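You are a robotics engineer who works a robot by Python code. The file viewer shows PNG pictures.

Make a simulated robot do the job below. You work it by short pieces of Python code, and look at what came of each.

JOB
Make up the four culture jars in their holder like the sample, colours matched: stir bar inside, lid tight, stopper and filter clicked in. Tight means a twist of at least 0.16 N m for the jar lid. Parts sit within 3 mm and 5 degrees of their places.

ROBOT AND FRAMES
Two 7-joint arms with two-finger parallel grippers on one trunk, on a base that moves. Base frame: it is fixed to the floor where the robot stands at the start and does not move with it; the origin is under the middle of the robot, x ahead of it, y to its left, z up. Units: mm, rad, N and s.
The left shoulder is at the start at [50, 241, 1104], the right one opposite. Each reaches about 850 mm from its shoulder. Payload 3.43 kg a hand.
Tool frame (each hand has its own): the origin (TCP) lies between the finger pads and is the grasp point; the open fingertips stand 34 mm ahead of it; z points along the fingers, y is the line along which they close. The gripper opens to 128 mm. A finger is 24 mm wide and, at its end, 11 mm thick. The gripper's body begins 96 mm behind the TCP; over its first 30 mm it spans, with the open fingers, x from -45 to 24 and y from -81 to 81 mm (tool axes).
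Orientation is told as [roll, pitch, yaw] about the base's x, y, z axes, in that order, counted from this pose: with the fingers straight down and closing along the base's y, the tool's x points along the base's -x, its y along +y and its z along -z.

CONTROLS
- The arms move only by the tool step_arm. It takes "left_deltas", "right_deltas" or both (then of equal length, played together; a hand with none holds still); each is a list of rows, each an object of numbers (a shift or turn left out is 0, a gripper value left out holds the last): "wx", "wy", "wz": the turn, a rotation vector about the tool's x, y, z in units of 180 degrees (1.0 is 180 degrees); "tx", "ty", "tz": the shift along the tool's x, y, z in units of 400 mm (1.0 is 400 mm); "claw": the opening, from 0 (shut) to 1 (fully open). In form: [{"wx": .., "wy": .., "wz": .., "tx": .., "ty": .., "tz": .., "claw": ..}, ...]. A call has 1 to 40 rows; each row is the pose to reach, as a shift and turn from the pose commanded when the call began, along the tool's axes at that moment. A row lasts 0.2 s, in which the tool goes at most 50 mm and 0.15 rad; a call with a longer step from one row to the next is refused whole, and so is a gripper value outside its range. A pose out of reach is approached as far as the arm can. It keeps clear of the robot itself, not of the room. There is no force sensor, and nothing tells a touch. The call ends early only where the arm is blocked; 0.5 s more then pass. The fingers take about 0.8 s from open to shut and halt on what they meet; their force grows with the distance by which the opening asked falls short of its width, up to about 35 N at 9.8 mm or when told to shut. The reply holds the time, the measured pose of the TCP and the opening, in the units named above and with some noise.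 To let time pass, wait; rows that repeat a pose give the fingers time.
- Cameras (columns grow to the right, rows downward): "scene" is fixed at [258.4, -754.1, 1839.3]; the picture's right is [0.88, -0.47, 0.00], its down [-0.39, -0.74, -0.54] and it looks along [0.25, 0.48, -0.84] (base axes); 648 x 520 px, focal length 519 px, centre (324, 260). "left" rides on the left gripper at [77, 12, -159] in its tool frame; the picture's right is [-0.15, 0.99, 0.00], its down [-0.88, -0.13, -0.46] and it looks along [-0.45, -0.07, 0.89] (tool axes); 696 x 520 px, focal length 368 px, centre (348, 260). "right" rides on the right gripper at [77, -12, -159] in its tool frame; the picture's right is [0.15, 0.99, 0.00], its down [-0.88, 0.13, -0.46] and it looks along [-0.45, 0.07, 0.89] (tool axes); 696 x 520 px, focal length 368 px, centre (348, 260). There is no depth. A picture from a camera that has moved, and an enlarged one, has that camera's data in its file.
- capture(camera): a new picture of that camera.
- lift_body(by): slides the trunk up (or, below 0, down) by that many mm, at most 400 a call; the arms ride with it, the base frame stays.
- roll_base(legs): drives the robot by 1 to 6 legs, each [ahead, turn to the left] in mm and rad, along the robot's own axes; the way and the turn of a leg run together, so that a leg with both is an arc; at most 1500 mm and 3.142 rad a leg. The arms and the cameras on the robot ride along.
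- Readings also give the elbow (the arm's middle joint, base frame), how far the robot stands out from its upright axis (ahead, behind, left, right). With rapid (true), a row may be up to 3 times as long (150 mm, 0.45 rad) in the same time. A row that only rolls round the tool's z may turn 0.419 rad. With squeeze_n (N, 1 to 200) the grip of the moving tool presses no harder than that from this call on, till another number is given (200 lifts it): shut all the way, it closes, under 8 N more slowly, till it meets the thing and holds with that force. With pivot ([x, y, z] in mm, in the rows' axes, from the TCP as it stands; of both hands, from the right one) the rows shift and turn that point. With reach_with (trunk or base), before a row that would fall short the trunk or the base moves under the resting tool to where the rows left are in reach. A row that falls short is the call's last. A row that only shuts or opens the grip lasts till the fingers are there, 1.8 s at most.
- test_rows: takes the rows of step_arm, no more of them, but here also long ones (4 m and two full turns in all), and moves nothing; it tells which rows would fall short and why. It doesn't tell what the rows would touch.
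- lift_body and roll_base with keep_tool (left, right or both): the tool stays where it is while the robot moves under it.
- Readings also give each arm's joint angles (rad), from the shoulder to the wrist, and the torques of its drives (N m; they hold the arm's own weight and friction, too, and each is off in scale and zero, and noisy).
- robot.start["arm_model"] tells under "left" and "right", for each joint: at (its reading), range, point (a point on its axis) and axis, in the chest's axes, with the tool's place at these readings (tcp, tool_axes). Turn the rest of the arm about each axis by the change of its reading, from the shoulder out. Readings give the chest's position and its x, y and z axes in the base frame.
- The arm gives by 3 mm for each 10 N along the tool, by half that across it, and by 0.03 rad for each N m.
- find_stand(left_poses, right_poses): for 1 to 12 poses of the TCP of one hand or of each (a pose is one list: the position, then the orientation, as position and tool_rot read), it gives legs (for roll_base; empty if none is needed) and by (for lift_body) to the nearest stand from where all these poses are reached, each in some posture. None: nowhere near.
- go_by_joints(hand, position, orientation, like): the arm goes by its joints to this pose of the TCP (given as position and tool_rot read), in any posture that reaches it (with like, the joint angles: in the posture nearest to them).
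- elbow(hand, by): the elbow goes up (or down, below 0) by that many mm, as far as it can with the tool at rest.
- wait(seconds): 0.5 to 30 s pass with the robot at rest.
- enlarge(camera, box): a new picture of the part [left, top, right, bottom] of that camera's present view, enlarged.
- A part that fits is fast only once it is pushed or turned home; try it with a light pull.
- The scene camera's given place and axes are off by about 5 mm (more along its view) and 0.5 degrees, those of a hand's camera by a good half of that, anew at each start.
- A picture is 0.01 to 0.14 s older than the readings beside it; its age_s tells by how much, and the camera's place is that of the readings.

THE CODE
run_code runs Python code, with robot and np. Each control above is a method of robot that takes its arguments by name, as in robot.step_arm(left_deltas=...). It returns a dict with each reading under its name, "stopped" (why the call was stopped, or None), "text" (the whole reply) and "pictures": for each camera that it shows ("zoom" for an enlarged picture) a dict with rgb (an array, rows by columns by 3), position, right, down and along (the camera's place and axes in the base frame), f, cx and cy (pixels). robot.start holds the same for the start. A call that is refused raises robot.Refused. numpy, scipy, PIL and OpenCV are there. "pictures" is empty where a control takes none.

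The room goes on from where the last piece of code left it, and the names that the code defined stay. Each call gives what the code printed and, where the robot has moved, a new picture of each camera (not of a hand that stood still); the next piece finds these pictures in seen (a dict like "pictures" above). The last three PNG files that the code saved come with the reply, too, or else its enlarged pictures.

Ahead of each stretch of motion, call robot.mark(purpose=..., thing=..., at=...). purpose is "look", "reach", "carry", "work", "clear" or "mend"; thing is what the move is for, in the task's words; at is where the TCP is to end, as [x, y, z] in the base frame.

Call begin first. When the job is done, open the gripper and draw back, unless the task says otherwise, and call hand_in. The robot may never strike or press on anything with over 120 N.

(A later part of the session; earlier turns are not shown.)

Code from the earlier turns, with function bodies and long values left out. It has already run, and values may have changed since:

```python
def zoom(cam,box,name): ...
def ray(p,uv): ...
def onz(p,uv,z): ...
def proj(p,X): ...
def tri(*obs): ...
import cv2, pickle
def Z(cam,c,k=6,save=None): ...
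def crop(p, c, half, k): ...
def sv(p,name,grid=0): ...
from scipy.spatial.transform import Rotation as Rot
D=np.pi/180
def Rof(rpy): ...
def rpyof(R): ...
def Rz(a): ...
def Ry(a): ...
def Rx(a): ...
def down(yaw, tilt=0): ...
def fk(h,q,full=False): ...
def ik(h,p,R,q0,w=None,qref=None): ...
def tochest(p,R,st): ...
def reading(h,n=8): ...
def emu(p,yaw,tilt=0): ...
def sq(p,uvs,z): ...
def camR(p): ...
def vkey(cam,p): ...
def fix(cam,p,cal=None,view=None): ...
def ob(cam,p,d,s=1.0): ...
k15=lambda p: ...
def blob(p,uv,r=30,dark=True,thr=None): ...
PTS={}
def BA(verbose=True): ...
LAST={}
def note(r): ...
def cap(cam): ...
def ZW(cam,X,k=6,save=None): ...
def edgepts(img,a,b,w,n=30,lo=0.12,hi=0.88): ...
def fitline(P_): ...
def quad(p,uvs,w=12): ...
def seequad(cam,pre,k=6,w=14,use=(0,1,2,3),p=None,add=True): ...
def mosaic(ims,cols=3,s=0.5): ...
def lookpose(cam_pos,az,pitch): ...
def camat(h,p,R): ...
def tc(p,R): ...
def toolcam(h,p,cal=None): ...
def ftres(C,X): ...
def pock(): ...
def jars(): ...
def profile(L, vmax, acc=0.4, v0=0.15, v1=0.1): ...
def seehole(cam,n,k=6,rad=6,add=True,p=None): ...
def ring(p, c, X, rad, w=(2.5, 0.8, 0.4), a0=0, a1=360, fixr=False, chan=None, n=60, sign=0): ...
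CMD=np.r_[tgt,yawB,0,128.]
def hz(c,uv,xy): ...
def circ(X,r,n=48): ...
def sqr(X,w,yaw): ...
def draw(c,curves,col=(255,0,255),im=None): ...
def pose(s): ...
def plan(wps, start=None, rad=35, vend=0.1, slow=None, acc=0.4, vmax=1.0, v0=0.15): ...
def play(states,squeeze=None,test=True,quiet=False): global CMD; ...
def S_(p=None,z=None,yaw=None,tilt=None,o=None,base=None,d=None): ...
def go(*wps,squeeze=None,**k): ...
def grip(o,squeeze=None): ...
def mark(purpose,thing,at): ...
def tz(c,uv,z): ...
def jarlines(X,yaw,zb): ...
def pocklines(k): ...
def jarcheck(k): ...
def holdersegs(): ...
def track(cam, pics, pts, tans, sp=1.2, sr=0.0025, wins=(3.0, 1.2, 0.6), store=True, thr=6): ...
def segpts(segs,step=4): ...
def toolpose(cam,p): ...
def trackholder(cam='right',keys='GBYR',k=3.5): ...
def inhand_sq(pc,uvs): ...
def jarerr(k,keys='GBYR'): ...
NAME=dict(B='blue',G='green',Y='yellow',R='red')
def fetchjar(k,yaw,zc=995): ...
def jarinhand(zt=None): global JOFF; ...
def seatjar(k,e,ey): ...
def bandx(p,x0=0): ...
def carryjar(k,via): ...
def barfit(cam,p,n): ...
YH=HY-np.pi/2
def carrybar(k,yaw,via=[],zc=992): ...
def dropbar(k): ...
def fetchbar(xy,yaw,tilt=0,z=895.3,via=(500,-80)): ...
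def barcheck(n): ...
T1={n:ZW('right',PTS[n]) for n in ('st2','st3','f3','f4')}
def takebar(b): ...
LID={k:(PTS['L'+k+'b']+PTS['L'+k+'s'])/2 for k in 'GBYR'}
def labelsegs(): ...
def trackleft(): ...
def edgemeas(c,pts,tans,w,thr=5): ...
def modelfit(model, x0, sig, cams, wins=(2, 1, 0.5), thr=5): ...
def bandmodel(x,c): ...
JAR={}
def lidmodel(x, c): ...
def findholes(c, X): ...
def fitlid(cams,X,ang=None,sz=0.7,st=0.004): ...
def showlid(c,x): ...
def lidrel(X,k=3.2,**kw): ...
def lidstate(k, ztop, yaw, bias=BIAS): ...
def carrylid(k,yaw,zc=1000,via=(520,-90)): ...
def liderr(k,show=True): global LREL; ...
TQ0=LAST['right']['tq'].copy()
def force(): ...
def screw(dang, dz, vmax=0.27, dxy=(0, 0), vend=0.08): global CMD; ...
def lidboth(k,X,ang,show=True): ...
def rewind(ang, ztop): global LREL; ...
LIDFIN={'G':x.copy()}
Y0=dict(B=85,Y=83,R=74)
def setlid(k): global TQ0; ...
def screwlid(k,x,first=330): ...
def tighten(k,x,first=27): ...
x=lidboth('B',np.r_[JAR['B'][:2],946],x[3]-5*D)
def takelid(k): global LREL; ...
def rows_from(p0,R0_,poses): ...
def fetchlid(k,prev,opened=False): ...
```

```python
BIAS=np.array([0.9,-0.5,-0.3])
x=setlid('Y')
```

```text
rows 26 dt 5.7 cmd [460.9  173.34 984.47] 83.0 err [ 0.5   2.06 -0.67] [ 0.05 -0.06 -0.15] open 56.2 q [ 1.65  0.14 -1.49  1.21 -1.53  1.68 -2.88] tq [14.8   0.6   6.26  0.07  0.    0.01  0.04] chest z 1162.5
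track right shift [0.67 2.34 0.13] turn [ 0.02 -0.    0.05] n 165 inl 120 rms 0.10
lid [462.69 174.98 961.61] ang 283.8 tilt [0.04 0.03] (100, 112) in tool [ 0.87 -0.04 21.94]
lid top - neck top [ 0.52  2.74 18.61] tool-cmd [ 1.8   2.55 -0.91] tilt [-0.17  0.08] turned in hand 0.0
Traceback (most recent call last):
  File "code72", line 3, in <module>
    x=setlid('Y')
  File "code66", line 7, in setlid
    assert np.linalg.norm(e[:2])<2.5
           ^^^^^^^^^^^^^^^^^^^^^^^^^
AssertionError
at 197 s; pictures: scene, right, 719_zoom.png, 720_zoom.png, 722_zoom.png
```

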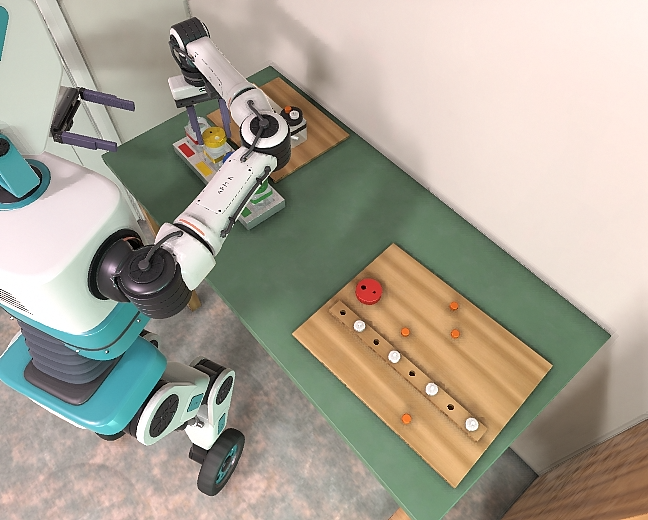

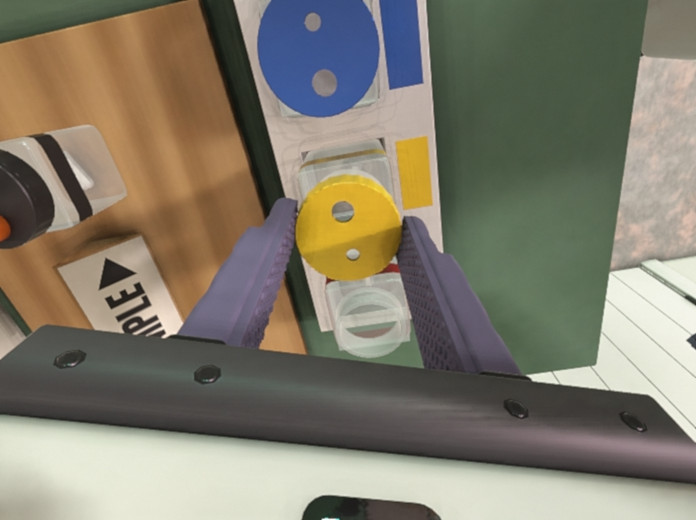

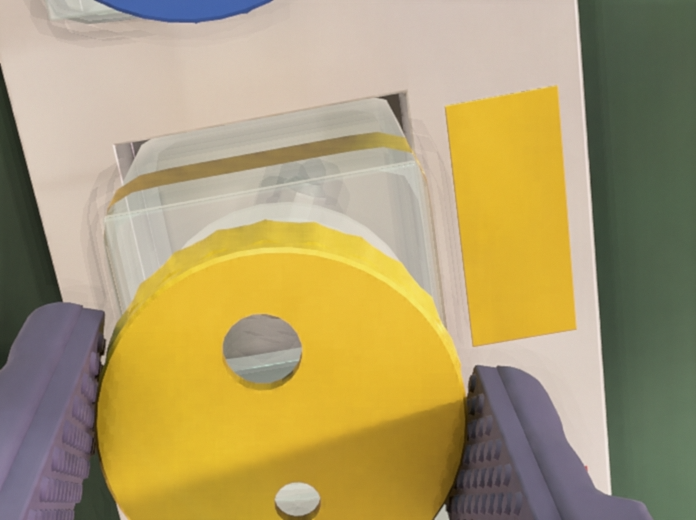

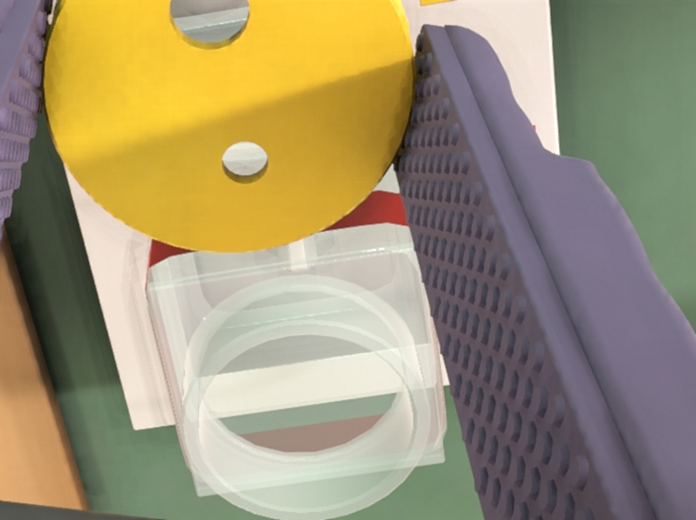

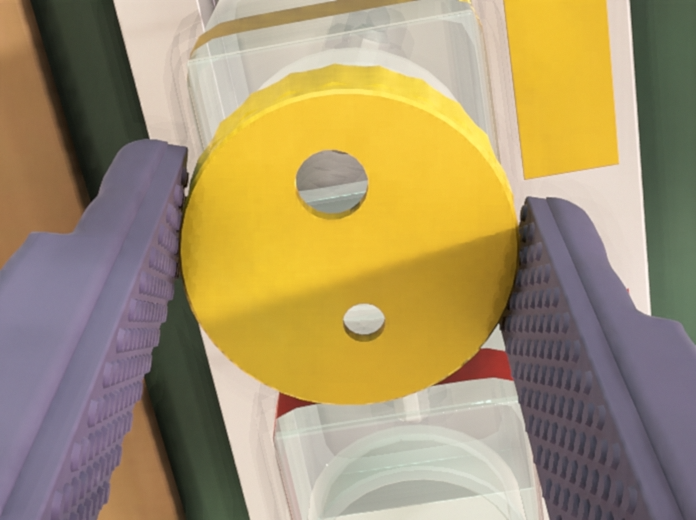

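```python
def setlid2(k):
    global TQ0
    for i in range(3):
        e,x=liderr(k,show=False)
        if np.linalg.norm(e[:2])<1.1: break
        go(S_(d=np.r_[-0.9*e[:2],-max(e[2]-17.6,0)]),vmax=0.06)
    TQ0=LAST['right']['tq'].copy()
    c=np.r_[-0.7*e[:2],0]
    go(S_(d=c+[0,0,-1.0]),S_(d=c+[0,0,-(e[2]-7.4)]),rad=0.7,vmax=0.1);print('F',force())
    return lidboth(k,np.r_[JAR[k][:2],952],x[3])
x=setlid2('Y')
```

```text
track right shift [0.66 2.33 0.08] turn [0.03 0.   0.04] n 169 inl 119 rms 0.10
lid [462.67 175.   961.52] ang 283.8 tilt [0.02 0.04] (102, 112) in tool [ 0.85 -0.03 21.99]
lid top - neck top [ 0.5   2.76 18.52] tool-cmd [ 1.79  2.53 -0.96] tilt [-0.16  0.07] turned in hand 0.0
rows 1 dt 0.5 cmd [460.45 170.86 983.55] 83.0 err [ 1.45  0.64 -1.25] [ 0.11 -0.01 -0.26] open 56.2 q [ 1.64  0.15 -1.49  1.24 -1.53  1.68 -2.86] tq [14.54  0.21  6.25 -0.5   0.01  0.03 -0.01] chest z 1162.5
track right shift [0.49 0.47 0.38] turn [-0.02  0.06  0.04] n 153 inl 114 rms 0.10
lid [462.26 170.95 960.86] ang 283.7 tilt [0.15 0.03] (103, 111) in tool [ 0.9  -0.03 21.83]
lid top - neck top [ 0.08 -1.29 17.86] tool-cmd [ 1.84  0.96 -0.86] tilt [-0.11 -0.09] turned in hand 0.0
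rows 1 dt 0.3 cmd [460.38 172.02 983.29] 83.0 err [ 1.22 -0.32 -1.09] [ 0.01  0.06 -0.26] open 56.2 q [ 1.64  0.15 -1.49  1.23 -1.53  1.68 -2.86] tq [14.78 -0.48  6.3  -0.48 -0.03  0.04  0.04] chest z 1162.5
track right shift [0.47 0.43 0.46] turn [-0.02  0.05  0.05] n 149 inl 113 rms 0.10
lid [462.01 171.17 960.77] ang 283.7 tilt [0.13 0.07] (106, 112) in tool [ 0.87 -0.03 21.89]
lid top - neck top [-0.16 -1.07 17.77] tool-cmd [ 1.69  0.02 -0.63] tilt [-0.07  0.  ] turned in hand 0.0
rows 3 dt 0.8 cmd [460.49 172.77 972.92] 83.0 err [-0.79  0.23  1.58] [-0.01 -0.11 -0.26] open 56.2 q [ 1.63  0.15 -1.5   1.24 -1.54  1.66 -2.86] tq [13.39 -0.69  5.41  0.37  0.34 -0.47  0.07] chest z 1162.6
F [ 1.49 -1.54  4.01]
track left shift [ 0.74  0.28 -0.27] turn [0.04 0.08 0.07] n 245 inl 245 rms 0.05
track right shift [-0.67 -0.24  0.03] turn [-0.09  0.06  0.06] n 145 inl 114 rms 0.11
lid Y [461.16 172.52 951.93] above neck 8.93 ang 283.5 (147, 157)
at 199 s; pictures: scene, right, a.png
```

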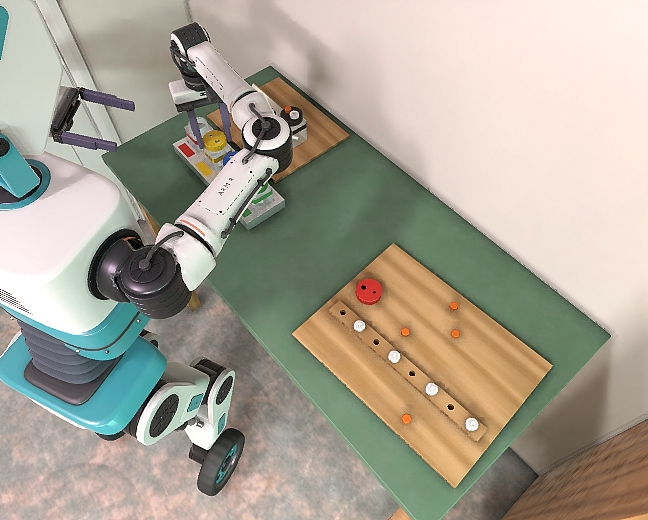

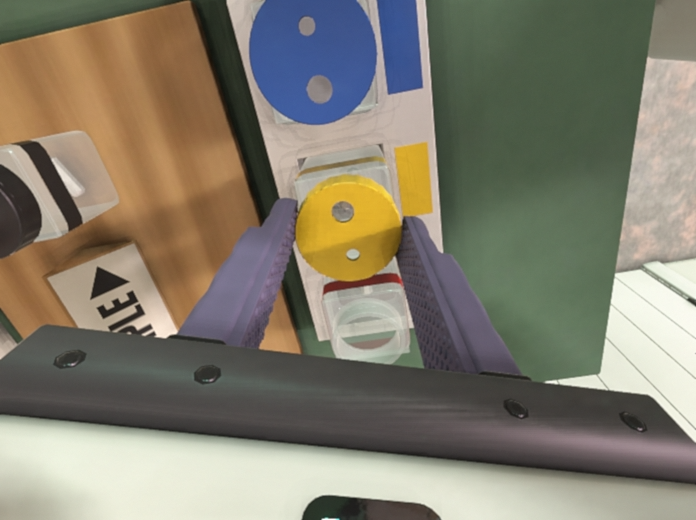

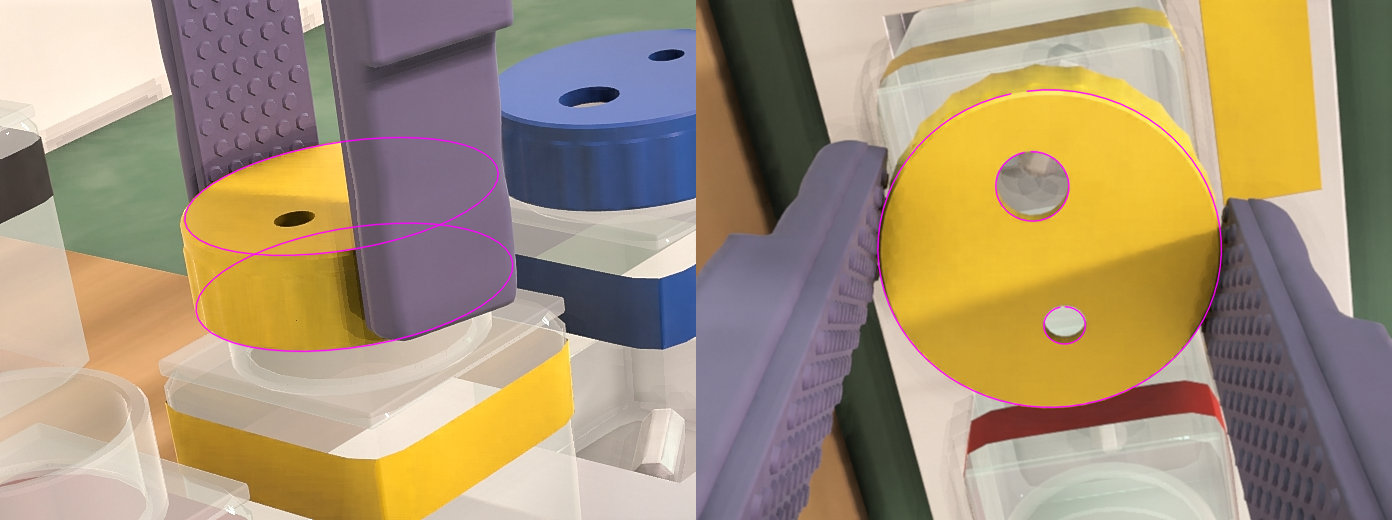

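```python
def rewind(ang,ztop,sq=18):
    global LREL
    cen=CMD[:3]+down(CMD[3])@LREL[:3];grip(66)
    keep=LREL.copy();LREL=np.array([0,0,keep[2],keep[3]-ang])
    screw(-ang,0,vmax=0.38,dxy=(cen-CMD[:3])[:2],vend=0.1)
    grip(0,squeeze=sq)
def screwlid(k,x,first=328):
    mark('work',NAME[k]+' lid',S_(d=[0,0,-6]));a0=x[3]
    screw(first*D,first/90+0.2,vmax=0.3,dxy=np.clip(0.5*(JAR[k][:2]-x[:2]),-.7,.7))
    x1=lidboth(k,x[:3]-[0,0,first/90],x[3]-first*D,show=False)
    assert abs((x[2]-x1[2])-first/90)<1.0,'did not sink as expected'
    rewind((565-first)*D,x1[2])
    a=548*D-(a0-x1[3])
    screw(a,(540-first)/90,vmax=0.3,vend=0.04)
    x2=lidboth(k,np.r_[JAR[k][:2],946],a0-540*D);print('turned %.1f'%((a0-x2[3])/D),'twist',LAST['right']['tq'][6])
    LIDFIN[k]=x2;return x2
x=screwlid('Y',x)
```

```text
screw rows 21 dt 4.6 yaw -245 err [-0.97  0.17  0.72] [ 0.18  0.02 -0.06] J7 2.86 tq [13.32 -0.34  4.72 -0.55  0.05 -0.07  0.06] F [ 0.09 -0.26  4.64] open 56.2
track left shift [ 0.8   0.26 -0.21] turn [0.05 0.07 0.07] n 245 inl 245 rms 0.05
track right shift [ 0.44  0.91 -0.23] turn [-0.07 -0.03  0.09] n 165 inl 121 rms 0.10
lid Y [461.58 172.   948.24] above neck 5.24 ang -44.0 (202, 207)
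rows 1 dt 0.7 cmd [460.57 172.53 969.08] -245.0 err [-0.87 -0.03 -1.08] [ 0.18  0.02 -0.18] open 66.1 q [ 1.7   0.15 -1.63  1.25 -1.44  1.57  2.86] tq [14.78  0.73  6.3  -0.59 -0.07  0.03 -0.04] chest z 1163.6
screw rows 13 dt 3.2 yaw -8 err [-0.77  0.17 -0.48] [0.23 0.03 0.32] J7 -1.28 tq [14.63  0.38  6.34 -0.1  -0.04 -0.04 -0.02] F [-0.05 -0.23  0.16] open 66.1
rows 1 dt 0.9 cmd [460.97 171.83 969.08] -8.0 err [-0.77  0.07 -0.48] [ 0.23  0.02 -0.08] open 54.6 q [ 1.64  0.16 -1.53  1.25 -1.52  1.63 -1.27] tq [14.66  0.33  6.27 -0.52  0.    0.02  0.04] chest z 1163.6
screw rows 15 dt 3.5 yaw -229 err [-0.07  0.67  1.08] [-0.12 -0.03  1.32] J7 2.55 tq [14.64  1.53  5.86 -1.74 -0.06  0.27  0.73] F [-0.68  0.94  0.24] open 54.6
track left shift [ 0.75  0.27 -0.24] turn [0.05 0.07 0.06] n 245 inl 245 rms 0.04
track right shift [-0.06  0.82  0.13] turn [ 0.06 -0.01  0.07] n 204 inl 135 rms 0.08
lid Y [462.01 171.32 945.99] above neck 2.99 ang -258.4 (189, 210)
turned 542.0 twist 0.73
at 212 s; pictures: scene, right, a.png
```

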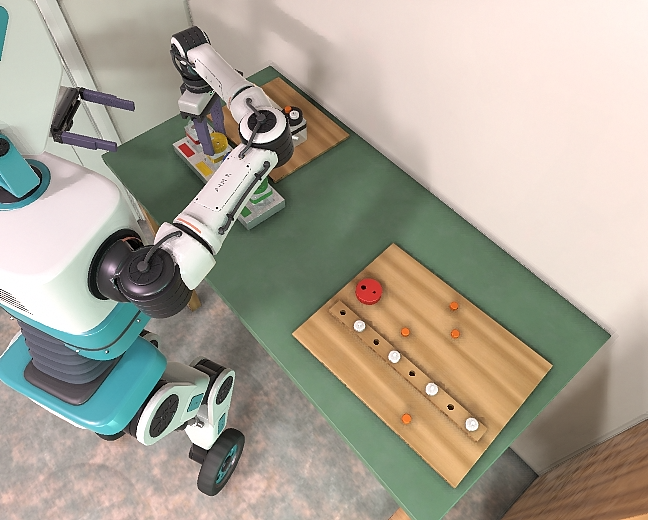

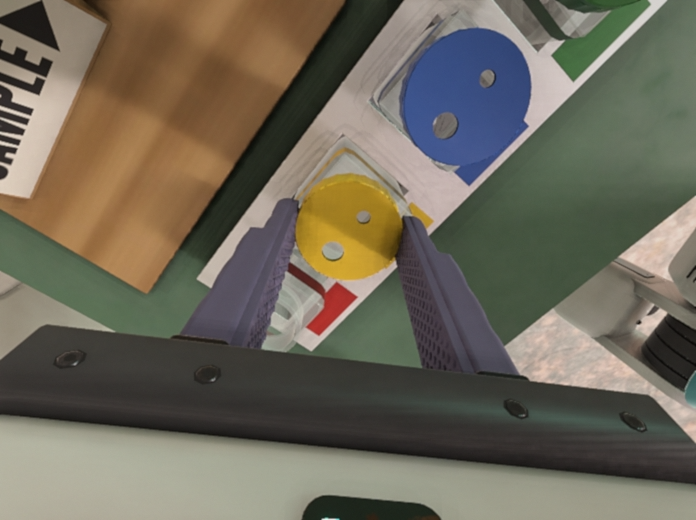

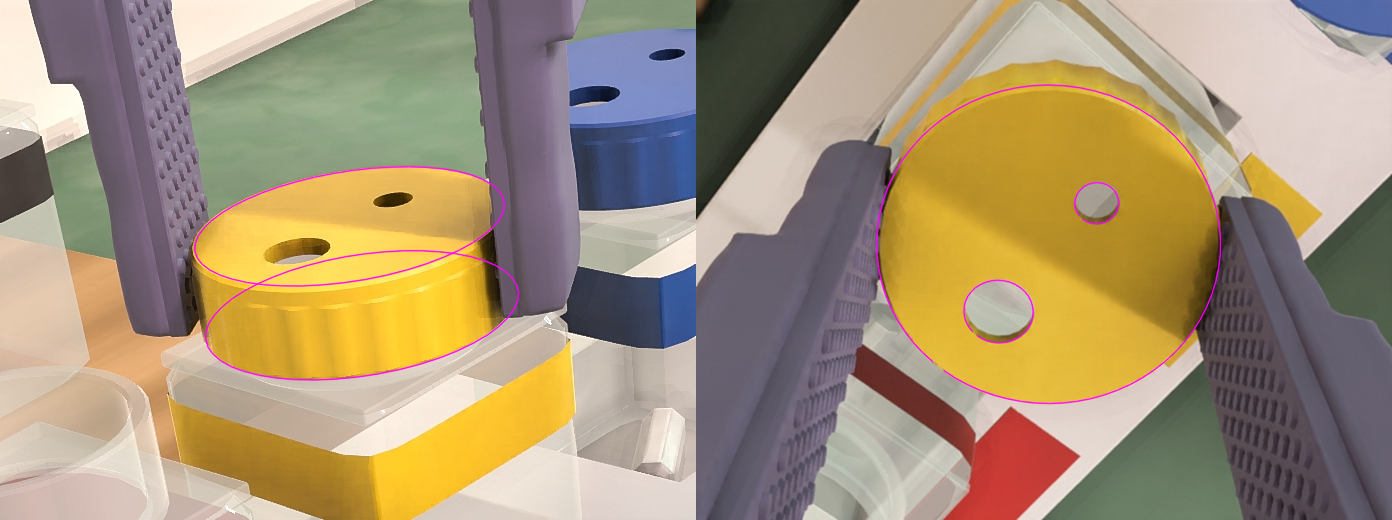

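```python
fetchlid('R','Y')
BIAS=np.array([1.0,0.0,-0.5])
carrylid('R',Y0['R']*D,via=(520,-90),zc=1002)
e,x=liderr('R',show=False)
print(cap('left')['position'])
```

```text
pick yaw -85.7229223432571
rows 1 dt 0.9 cmd [460.97 171.83 966.72] -228.5 err [0.33 0.37 0.98] [ 0.08 -0.    0.06] open 68.7 q [ 1.69  0.15 -1.62  1.24 -1.45  1.58  2.57] tq [15.03  0.92  5.98 -0.46 -0.04  0.01  0.07] chest z 1161.2
rows 24 dt 5.2 cmd [ 601.74 -325.42  914.  ] -85.7 err [ 1.26 -0.08 -0.3 ] [ 0.05  0.12 -0.16] open 69.8 q [ 1.52  1.68 -1.57  1.92 -1.58  1.53 -0.76] tq [ 4.46  0.88  6.61  0.18 -0.04 -0.06  0.07] chest z 1160.8
lid [ 602.45 -325.66  874.42] ang 123.7 tilt [-0.11 -0.01] (114, 118) in tool [ 0.55 -1.36 39.17]
rows 3 dt 1.0 cmd [ 600.45 -325.    895.33] -85.7 err [ 0.85  0.4  -0.93] [ 0.06  0.   -0.28] open 69.8 q [ 1.49  1.68 -1.59  1.93 -1.6   1.47 -0.75] tq [ 4.42  1.06  6.43  0.18 -0.04 -0.01  0.01] chest z 1160.8
rows 1 dt 1.4 cmd [ 600.45 -325.    895.33] -85.7 err [ 0.85  0.4  -1.03] [0.06 0.   0.18] open 55.1 q [ 1.49  1.68 -1.59  1.93 -1.6   1.47 -0.76] tq [4.63 0.83 6.5  0.08 0.01 0.03 0.01] chest z 1160.8
lid [ 601.55 -324.73  874.66] ang 123.9 tilt [-0.05 -0.07] (118, 125) in tool [ 0.2  -0.03 20.71]
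rows 29 dt 6.3 cmd [445.   251.83 983.21] 74.0 err [-1.9   1.17  0.09] [-0.03 -0.11 -0.15] open 55.1 q [ 1.67 -0.2  -1.54  0.69 -1.52  1.65 -2.89] tq [15.73  0.04  4.23 -0.21 -0.02  0.08  0.08] chest z 1164.1
track right shift [ 0.52  2.32 -0.35] turn [ 0.03 -0.02  0.17] n 124 inl 74 rms 0.10
lid [444.87 253.57 962.86] ang 283.3 tilt [ 0.01 -0.1 ] (107, 120) in tool [ 0.3  -0.05 20.62]
lid top - neck top [-1.41  2.25 19.86] tool-cmd [-0.16  2.09  0.27] tilt [-0.2   0.06] turned in hand -0.1
[ 135.1  383.5 1082. ]
at 226 s; pictures: scene, right, a.png
```

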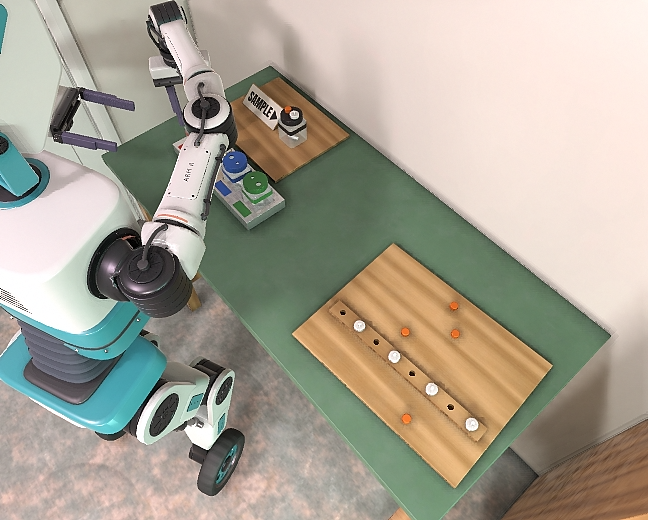

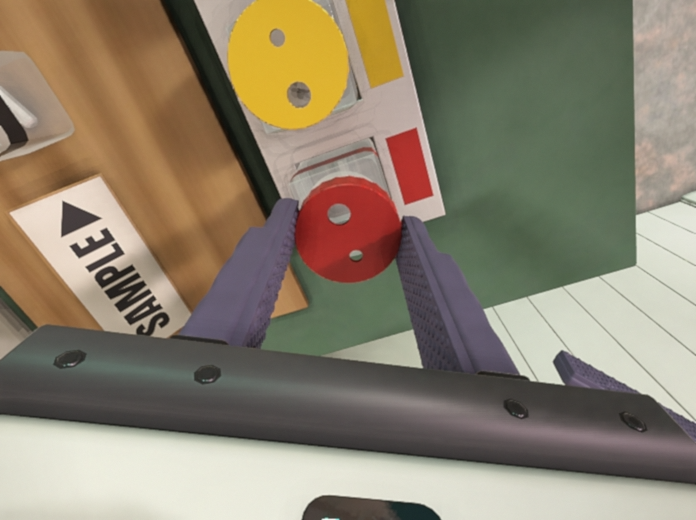

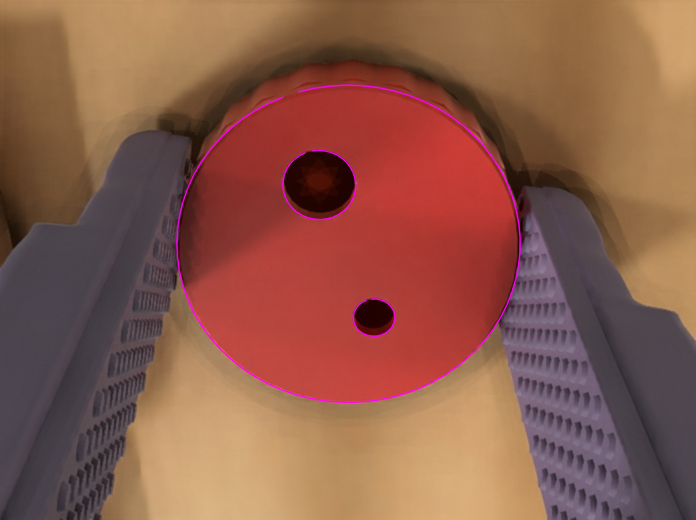

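```python
go(S_(d=np.r_[-0.5*e[:2],-2.2]),vmax=0.02)
print(cap('left')['position'])
x=setlid2('R')
print(cap('left')['position'])
```

```text
rows 3 dt 1.0 cmd [445.71 250.7  981.01] 74.0 err [-0.21  1.    0.19] [-0.03 -0.11 -0.15] open 55.1 q [ 1.66 -0.19 -1.54  0.72 -1.52  1.65 -2.88] tq [15.21  0.78  4.05 -0.19 -0.12 -0.05  0.04] chest z 1164.1
[ 135.2  383.4 1082. ]
track right shift [0.45 0.47 0.34] turn [-0.01  0.    0.17] n 119 inl 79 rms 0.11
lid [446.26 251.11 959.51] ang 283.3 tilt [ 0.03 -0.1 ] (101, 115) in tool [ 0.31 -0.05 20.64]
lid top - neck top [-0.01 -0.22 16.51] tool-cmd [ 0.5   0.76 -0.87] tilt [-0.29  0.04] turned in hand -0.2
rows 2 dt 0.6 cmd [445.71 250.85 971.9 ] 74.0 err [-0.01  1.45  0.2 ] [-0.05 -0.17 -0.09] open 55.1 q [ 1.65 -0.18 -1.55  0.72 -1.53  1.63 -2.88] tq [14.77  0.65  4.3  -0.53 -0.01  0.21 -0.03] chest z 1164.1
F [ 0.52  0.91 -0.32]
track left shift [ 0.82  0.29 -0.24] turn [0.05 0.08 0.07] n 248 inl 248 rms 0.05
track right shift [1.21 0.79 0.47] turn [-0.03 -0.03  0.1 ] n 107 inl 77 rms 0.07
lid R [446.57 251.35 951.97] above neck 8.97 ang 283.4 (117, 146)
[ 135.1  383.4 1082.1]
at 228 s; pictures: scene, right, a.png
```

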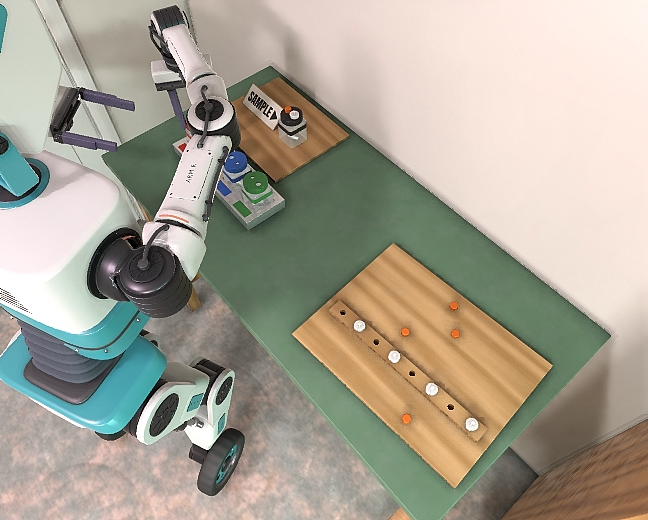

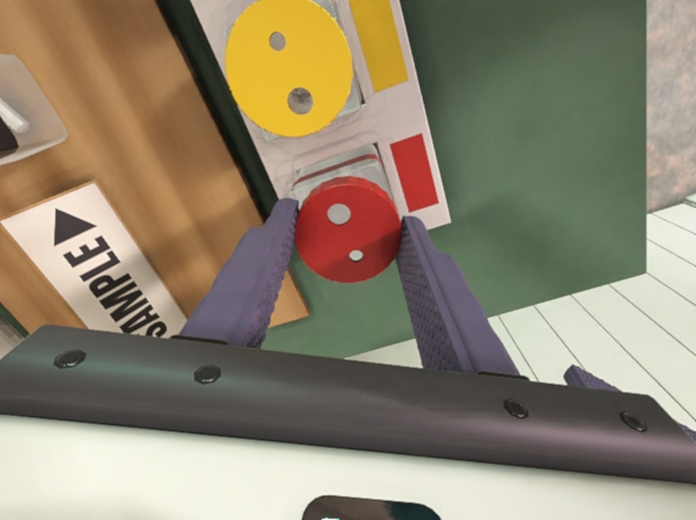

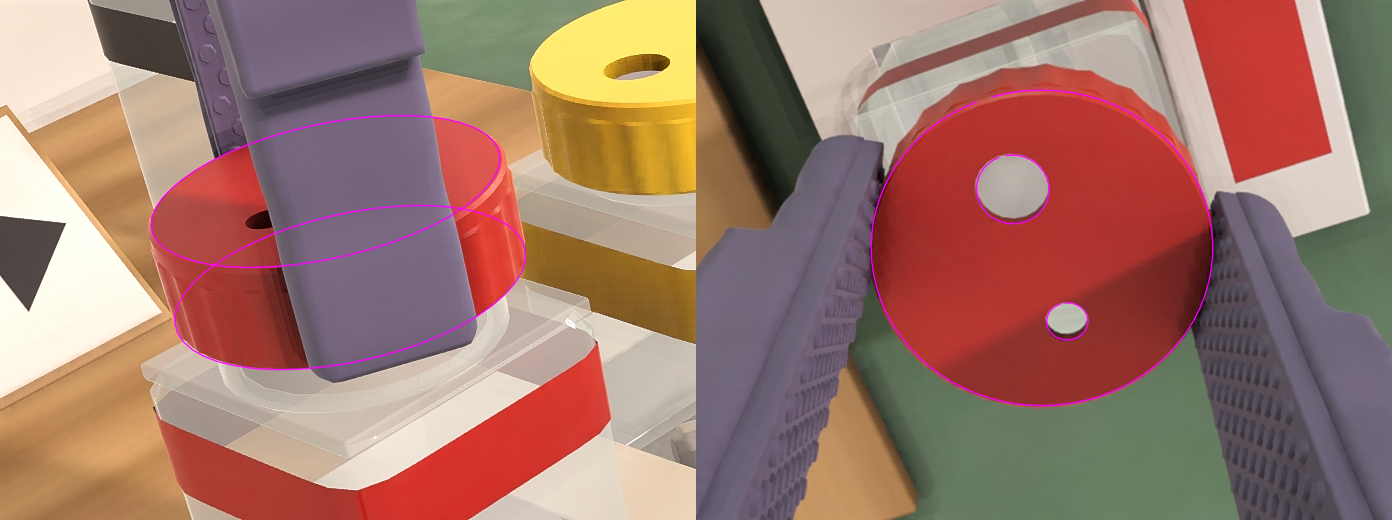

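```python
def screwlid(k,x,first=330):
    mark('work',NAME[k]+' lid',S_(d=[0,0,-6]));a0=x[3]
    screw(first*D,first/90+0.9,vmax=0.3,dxy=np.clip(0.5*(JAR[k][:2]-x[:2]),-.7,.7))
    x1=lidboth(k,x[:3]-[0,0,first/90],x[3]-first*D,show=False)
    assert abs((x[2]-x1[2])-first/90)<1.0,'did not sink as expected'
    rewind((565-first)*D,x1[2])
    a=546*D-(a0-x1[3])
    screw(a,(540-first)/90,vmax=0.3,vend=0.04)
    x2=lidboth(k,np.r_[JAR[k][:2],946],a0-540*D);print('turned %.1f'%((a0-x2[3])/D),'twist',LAST['right']['tq'][6])
    LIDFIN[k]=x2;return x2
x=screwlid('R',x)
```

```text
screw rows 21 dt 4.5 yaw -256 err [-0.66  0.37  1.76] [ 0.06  0.01 -0.01] J7 2.87 tq [12.91  0.27  3.27 -0.96 -0.01  0.38  0.07] F [0.45 1.54 3.55] open 55.1
track left shift [ 0.69  0.29 -0.21] turn [0.03 0.07 0.06] n 245 inl 245 rms 0.04
track right shift [ 0.72 -0.33  0.91] turn [-0.09 -0.04  0.09] n 75 inl 53 rms 0.08
lid R [446.02 251.78 948.23] above neck 5.23 ang -46.3 (155, 190)
rows 1 dt 0.8 cmd [445.46 250.83 967.34] -256.0 err [-1.06  0.47  0.06] [ 0.06  0.01 -0.12] open 66.0 q [ 1.67 -0.18 -1.63  0.73 -1.45  1.59  2.88] tq [15.03  0.96  4.36 -0.54 -0.05 -0.05  0.05] chest z 1164.1
screw rows 13 dt 3.0 yaw -21 err [-0.34 -0.24  0.06] [ 0.23 -0.03  0.14] J7 -1.22 tq [15.07 -0.23  4.69 -0.69  0.01  0.06 -0.01] F [ 0.72  0.28 -1.1 ] open 66.0
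rows 1 dt 1.1 cmd [445.54 250.64 967.34] -21.0 err [-0.44 -0.14  0.06] [ 0.23 -0.03  0.14] open 55.8 q [ 1.65 -0.18 -1.57  0.74 -1.51  1.62 -1.22] tq [15.36  0.14  4.48 -0.7  -0.02  0.04  0.  ] chest z 1164.1
screw rows 15 dt 3.5 yaw -237 err [ 0.06 -0.34  0.2 ] [-0.17  0.16  1.02] J7 2.53 tq [16.    1.42  4.17 -1.11 -0.05 -0.1   0.59] F [-0.08 -0.11 -1.25] open 55.9
track left shift [ 0.78  0.29 -0.22] turn [0.04 0.08 0.07] n 245 inl 245 rms 0.05
track right shift [-0.32  2.03  0.64] turn [-0.04 -0.06  0.12] n 130 inl 94 rms 0.09
lid R [446.42 251.54 946.51] above neck 3.51 ang -258.9 (161, 199)
turned 542.3 twist 0.59
at 241 s; pictures: scene, right, a.png
```

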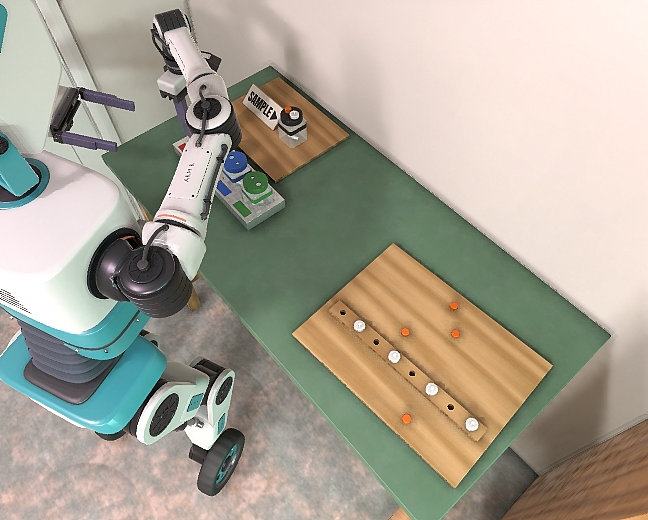

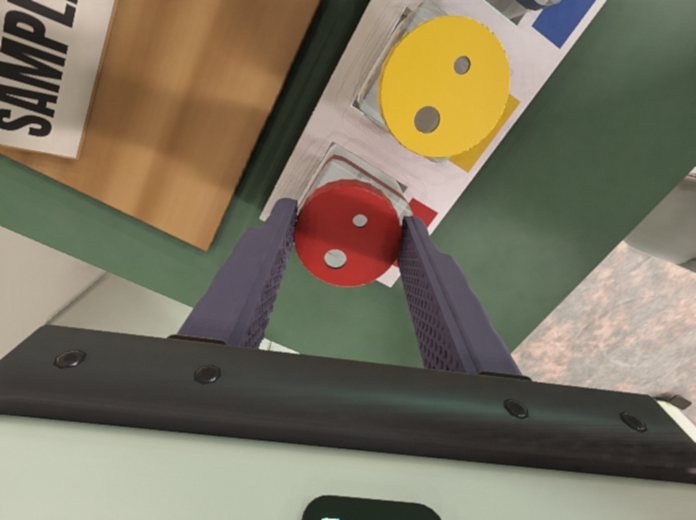

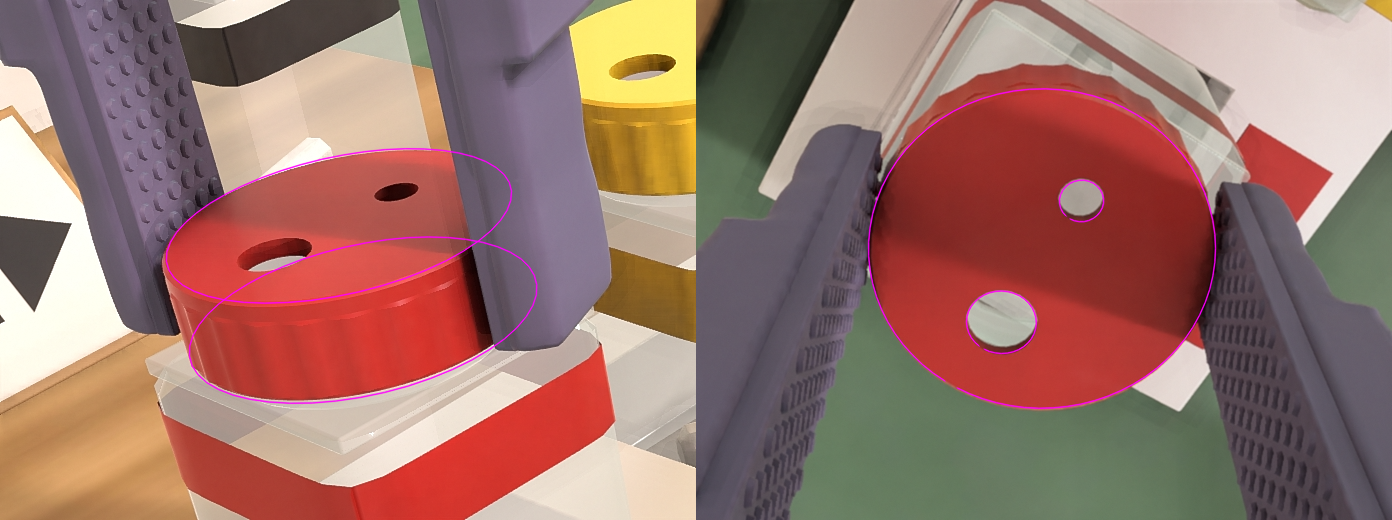

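```python
from scipy.spatial import ConvexHull
STOP=[[(7.6,0),(8.5,-0.9),(8.5,-8.3),(7.8,-9)],[(5.5,-9),(5.5,-15.2),(4.7,-16)]]
FILT=[[(2.6,0),(3.25,-0.6),(3.25,-8)],[(10.6,-8),(11.5,-8.9),(11.5,-15.2),(10.7,-16)],[(3.25,-16),(3.25,-22.4),(2.6,-23)]]
def hulls(c,X,parts,R=np.eye(3)):
    out=[]
    for prof in parts:
        Q=np.vstack([circ([0,0,z],r,72)[:-1] for r,z in prof])@R.T;U=proj(c,Q+X);h=ConvexHull(U).vertices;out.append((Q[h],U[h]))
    return out
def fingerhit(c,Pw,tool):
    # is the way from the camera to these points blocked by a finger?
    tp,Rt,o=tool;a=Rt.T@(c['position']-tp);B=(Pw-tp)@Rt;hit=np.zeros(len(B),bool)
    for s in (1,-1):
        lo=np.array([-12.8,o/2-0.7,-96]);hi=np.array([12.8,o/2+13,34.6])
        if s<0: lo[1],hi[1]=-hi[1],-lo[1]
        d=B-a;t1=(lo-a)/d;t2=(hi-a)/d;tn=np.minimum(t1,t2).max(1);tf=np.maximum(t1,t2).min(1)
        hit|=(tn<tf)&(tf>0)&(tn<1.08)
    return hit
def silpts(c,X,parts,R=np.eye(3),tool=None,step=0.7,zmin=None):
    H=hulls(c,X,parts,R);P_=[];T=[]
    for i,(Q,U) in enumerate(H):
        Q2=np.vstack([Q,Q[:1]]);L=np.r_[0,np.cumsum(np.linalg.norm(np.diff(Q2,axis=0),axis=1))]
        for s in np.arange(0,L[-1],step):
            j=min(np.searchsorted(L,s,'right')-1,len(Q)-1);t=(Q2[j+1]-Q2[j])/(L[j+1]-L[j]);p=Q2[j]+t*(s-L[j]);u=proj(c,p+X)
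            if any(cv2.pointPolygonTest(U2.astype(np.float32),(float(u[0]),float(u[1])),True)>-3 for k,(_,U2) in enumerate(H) if k!=i): continue
            P_.append(p);T.append(t)
    P_=np.array(P_);T=np.array(T);ok=np.ones(len(P_),bool)
    if tool is not None: ok&=~fingerhit(c,P_+X,tool)
    if zmin is not None: ok&=(P_+X)[:,2]>zmin
    return P_[ok],T[ok]
def fitrev(cams,X,parts,sig=(2,2,0.5),tool=None,tilt=1e-4,wins=(2.0,1.0,0.5),zmin=None,thr=4):
    x=np.r_[X,0,0].astype(float);x0=x.copy()
    for ws in (wins[:1],wins[1:]):
        SP={id(c):silpts(c,x[:3],parts,tool=tool,zmin=zmin) for c in cams}
        def mod(y,c):
            R=Rot.from_rotvec([y[3],y[4],0]).as_matrix();P_,T=SP[id(c)];return P_@R.T+y[:3],T@R.T
        xs=x.copy()
        x,q=modelfit(mod,np.where(np.r_[sig,tilt,tilt]<1,x0,xs),np.r_[sig,tilt,tilt],cams,wins=ws,thr=thr)
    return x,q
def showrev(c,x,parts,col=(0,255,255),im=None):
    R=Rot.from_rotvec([x[3],x[4],0]).as_matrix() if len(x)>3 else np.eye(3)
    return draw(c,[np.vstack([Q,Q[:1]])+x[:3] for Q,U in hulls(c,x[:3],parts,R)],col,im)
ims=[]
for n,p,parts in [('st2',T1['st2'],STOP),('st3',T1['st3'],STOP),('f3',T1['f3'],FILT[:2]),('f4',T1['f4'],FILT[:2])]:
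    c=fix('right',p);x,q=fitrev([c],PTS[n],parts);print(n,x,q);ims.append(showrev(c,x,parts))
sv(mosaic(ims,2,1),'a.png')
trackleft();ims=[]
for n,parts in (('st1',STOP),('f1',FILT[:2])):
    c=fix('left',ZW('left',PTS[n]));c=crop(c,proj(c,PTS[n]-[0,0,8]),(70,52),5);x,q=fitrev([c],PTS[n],parts,sig=(1,1,1));print(n,x,q);ims+=[c,showrev(c,x,parts)]
sv(mosaic(ims,2,1),'b.png')
```

```text
st2 [ 741.9  -441.3   873.39    0.     -0.  ] (77, 100)
st3 [ 705.74 -495.25  874.15    0.     -0.  ] (84, 96)
f3 [ 595.92 -568.55  884.66   -0.      0.  ] (104, 104)
f4 [ 623.12 -658.43  885.51   -0.     -0.  ] (122, 122)
track left shift [ 0.79  0.32 -0.21] turn [0.04 0.08 0.07] n 246 inl 246 rms 0.05
st1 [ 619.25 -446.24  873.46   -0.     -0.  ] (85, 116)
f1 [ 540.44 -386.72  885.6    -0.     -0.  ] (84, 125)
at 241 s; pictures: a.png, b.png
```

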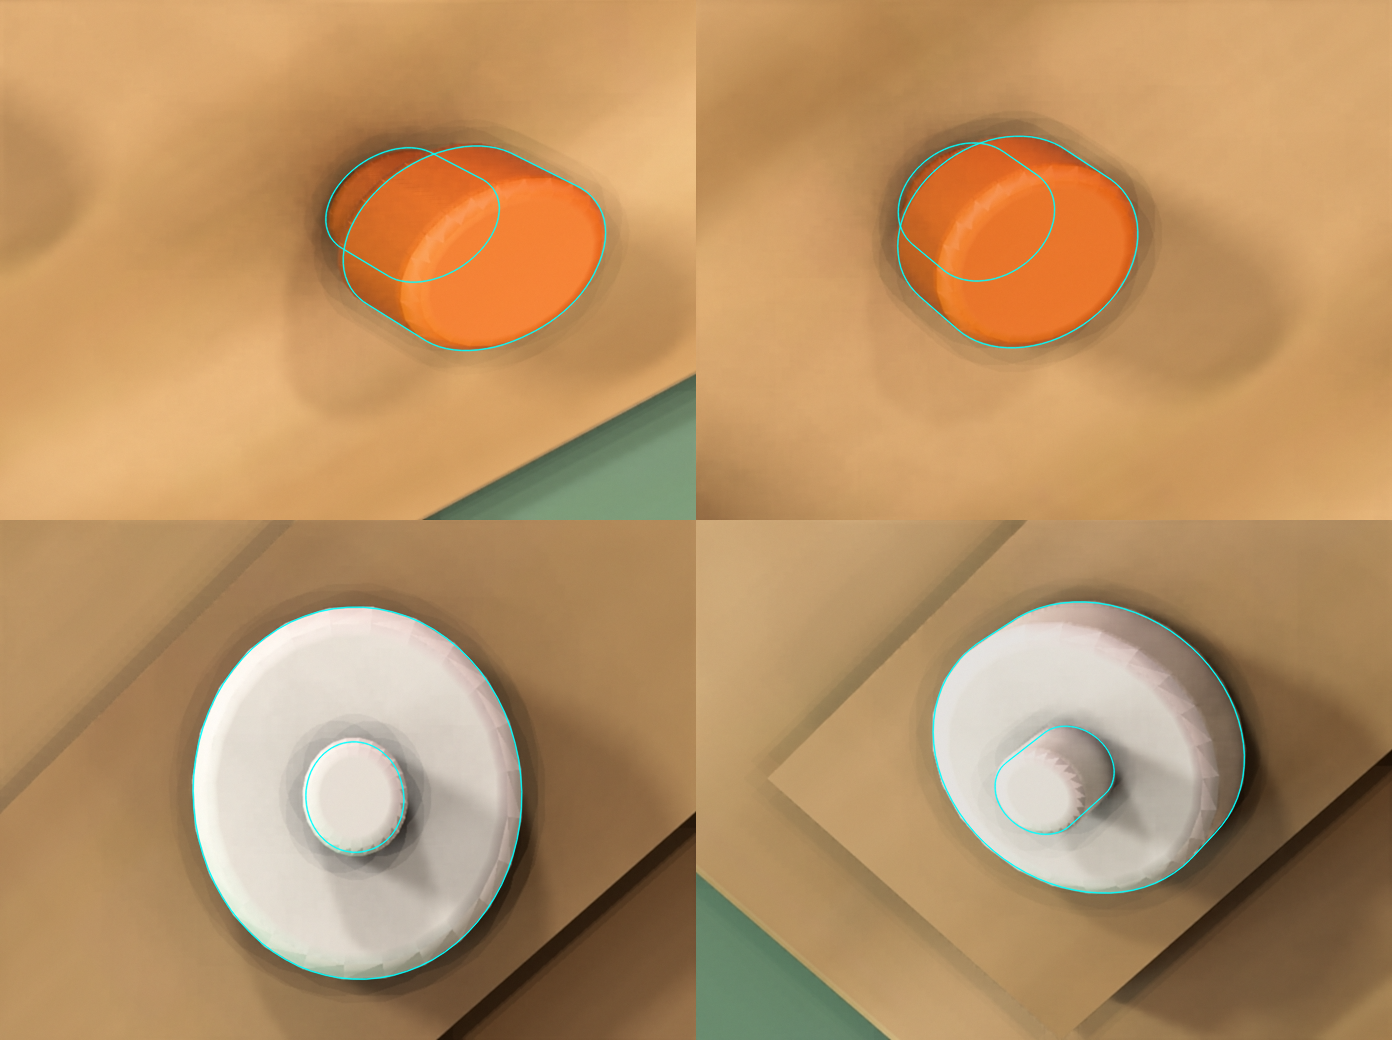

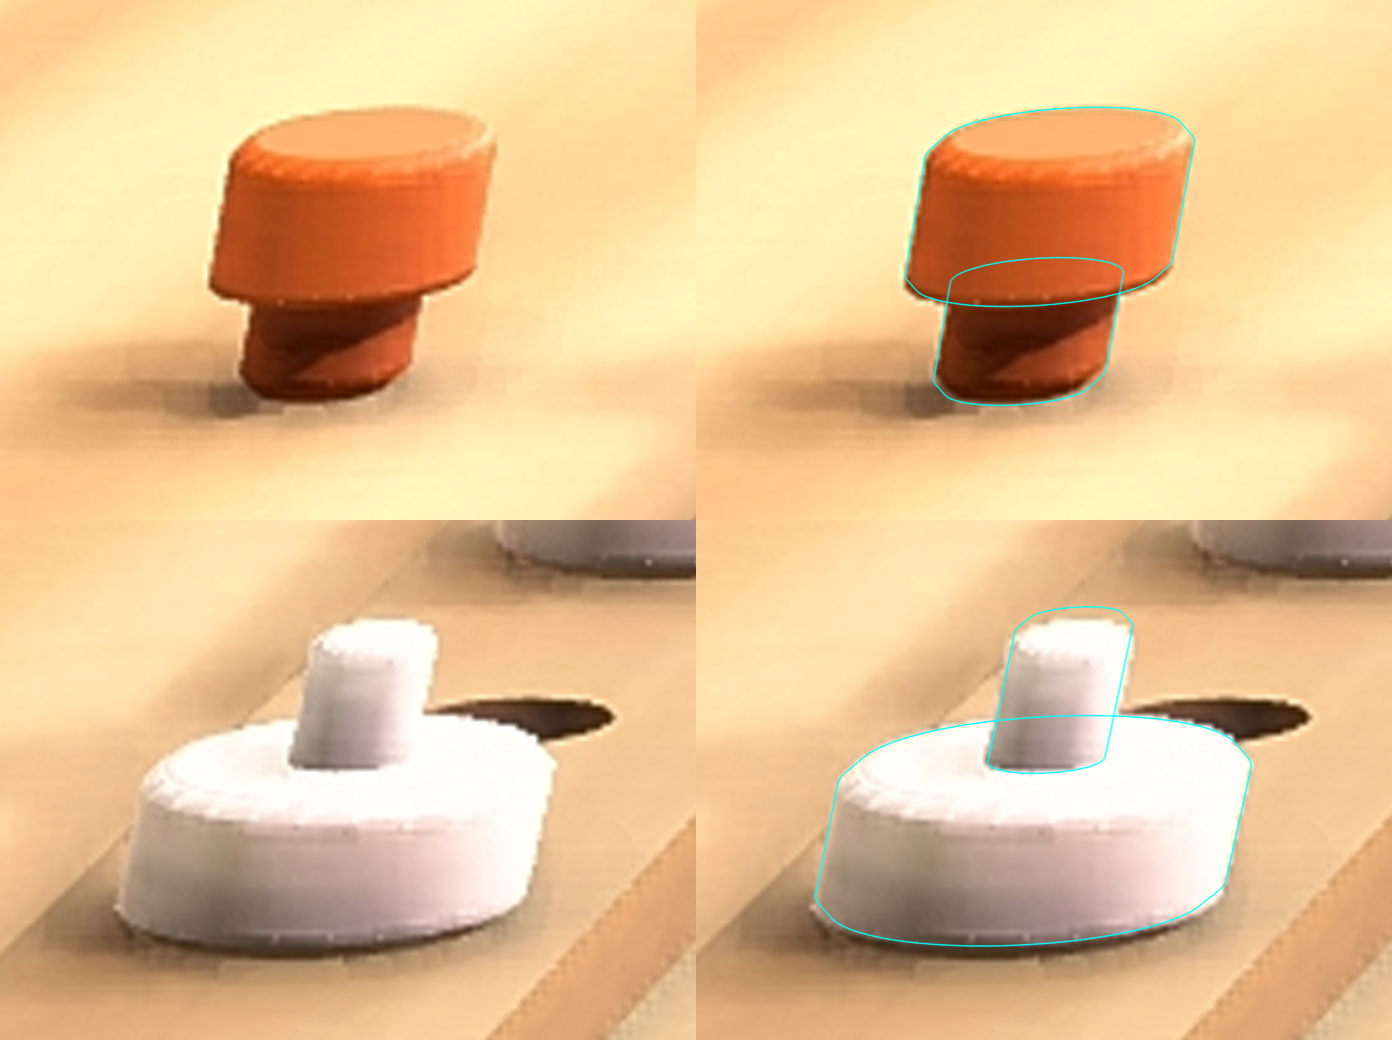

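```python
STOP=[[(7.3,0),(8.15,-0.35),(8.5,-1.2),(8.5,-7.8),(8.15,-8.65),(7.3,-9)],[(5.4,-9),(5.4,-14.8),(5.1,-15.5),(4.4,-15.8)]]
FILT=[[(2.6,0),(3.15,-0.25),(3.4,-0.8),(3.4,-7)],[(10.3,-7),(11.15,-7.35),(11.5,-8.2),(11.5,-13.8),(11.15,-14.65),(10.3,-15)]]
def partrel(X,parts,sz=0.6,k=6,tilt=1e-4,zmin=None):
    p=ZW('right',np.array(X)-[0,0,8],k);c=fix('right',p);tp,R=toolpose('right',p)
    x,q=fitrev([c],X,parts,sig=(3,3,sz),tool=(tp,R,LAST['right']['o']),wins=(3.0,1.2,0.6,0.4),tilt=tilt,zmin=zmin)
    rel=R.T@(x[:3]-tp);print('part',x[:3],x[3:]/D,q,'in tool',rel);return x,rel,c
def reachpart(n,thing,yaw,z,o,zc=1002):
    g=S_(PTS[n][:2],z,yaw=yaw,tilt=0,o=o);mark('reach',thing,g)
    w=[S_(z=zc)]
    if CMD[1]>50: w.append(S_((515,-70),zc,yaw=CMD[3]+(yaw-CMD[3])*0.35,o=(o+CMD[5])/2))
    w+=[S_(z=z+45,base=g),g]
    go(*w,rad=[12]+[80]*(len(w)-3)+[25],slow=(16,5))
mark('clear','red lid',S_(z=1002));grip(68)
reachpart('st1','stopper',-125*D,903,32)
x,rel,c=partrel(PTS['st1'],STOP)
sv(mosaic([showrev(c,x,STOP),crop(ZW('left',PTS['st1']),(348,260),(116,87),3)],2,1),'a.png')
```

```text
rows 1 dt 0.8 cmd [445.54 250.64 965.  ] -237.4 err [ 0.26 -0.34  0.2 ] [-0.12  0.19 -0.12] open 68.2 q [ 1.67 -0.18 -1.63  0.72 -1.45  1.59  2.55] tq [15.3  -0.07  4.42 -1.07 -0.02  0.06  0.03] chest z 1164.1
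rows 24 dt 5.4 cmd [ 617.34 -443.63  903.  ] -125.0 err [ 0.36  0.03 -1.5 ] [-0.17  0.26 -0.02] open 32.2 q [ 1.62  1.86 -1.67  1.74 -1.59  1.52 -0.45] tq [ 2.56 -0.42  6.79  0.08  0.03 -0.01 -0.01] chest z 1160.0
part [ 617.96 -443.88  874.84] [ 0. -0.] (81, 98) in tool [ 0.72 -0.77 26.9 ]
at 247 s; pictures: scene, right, a.png
```

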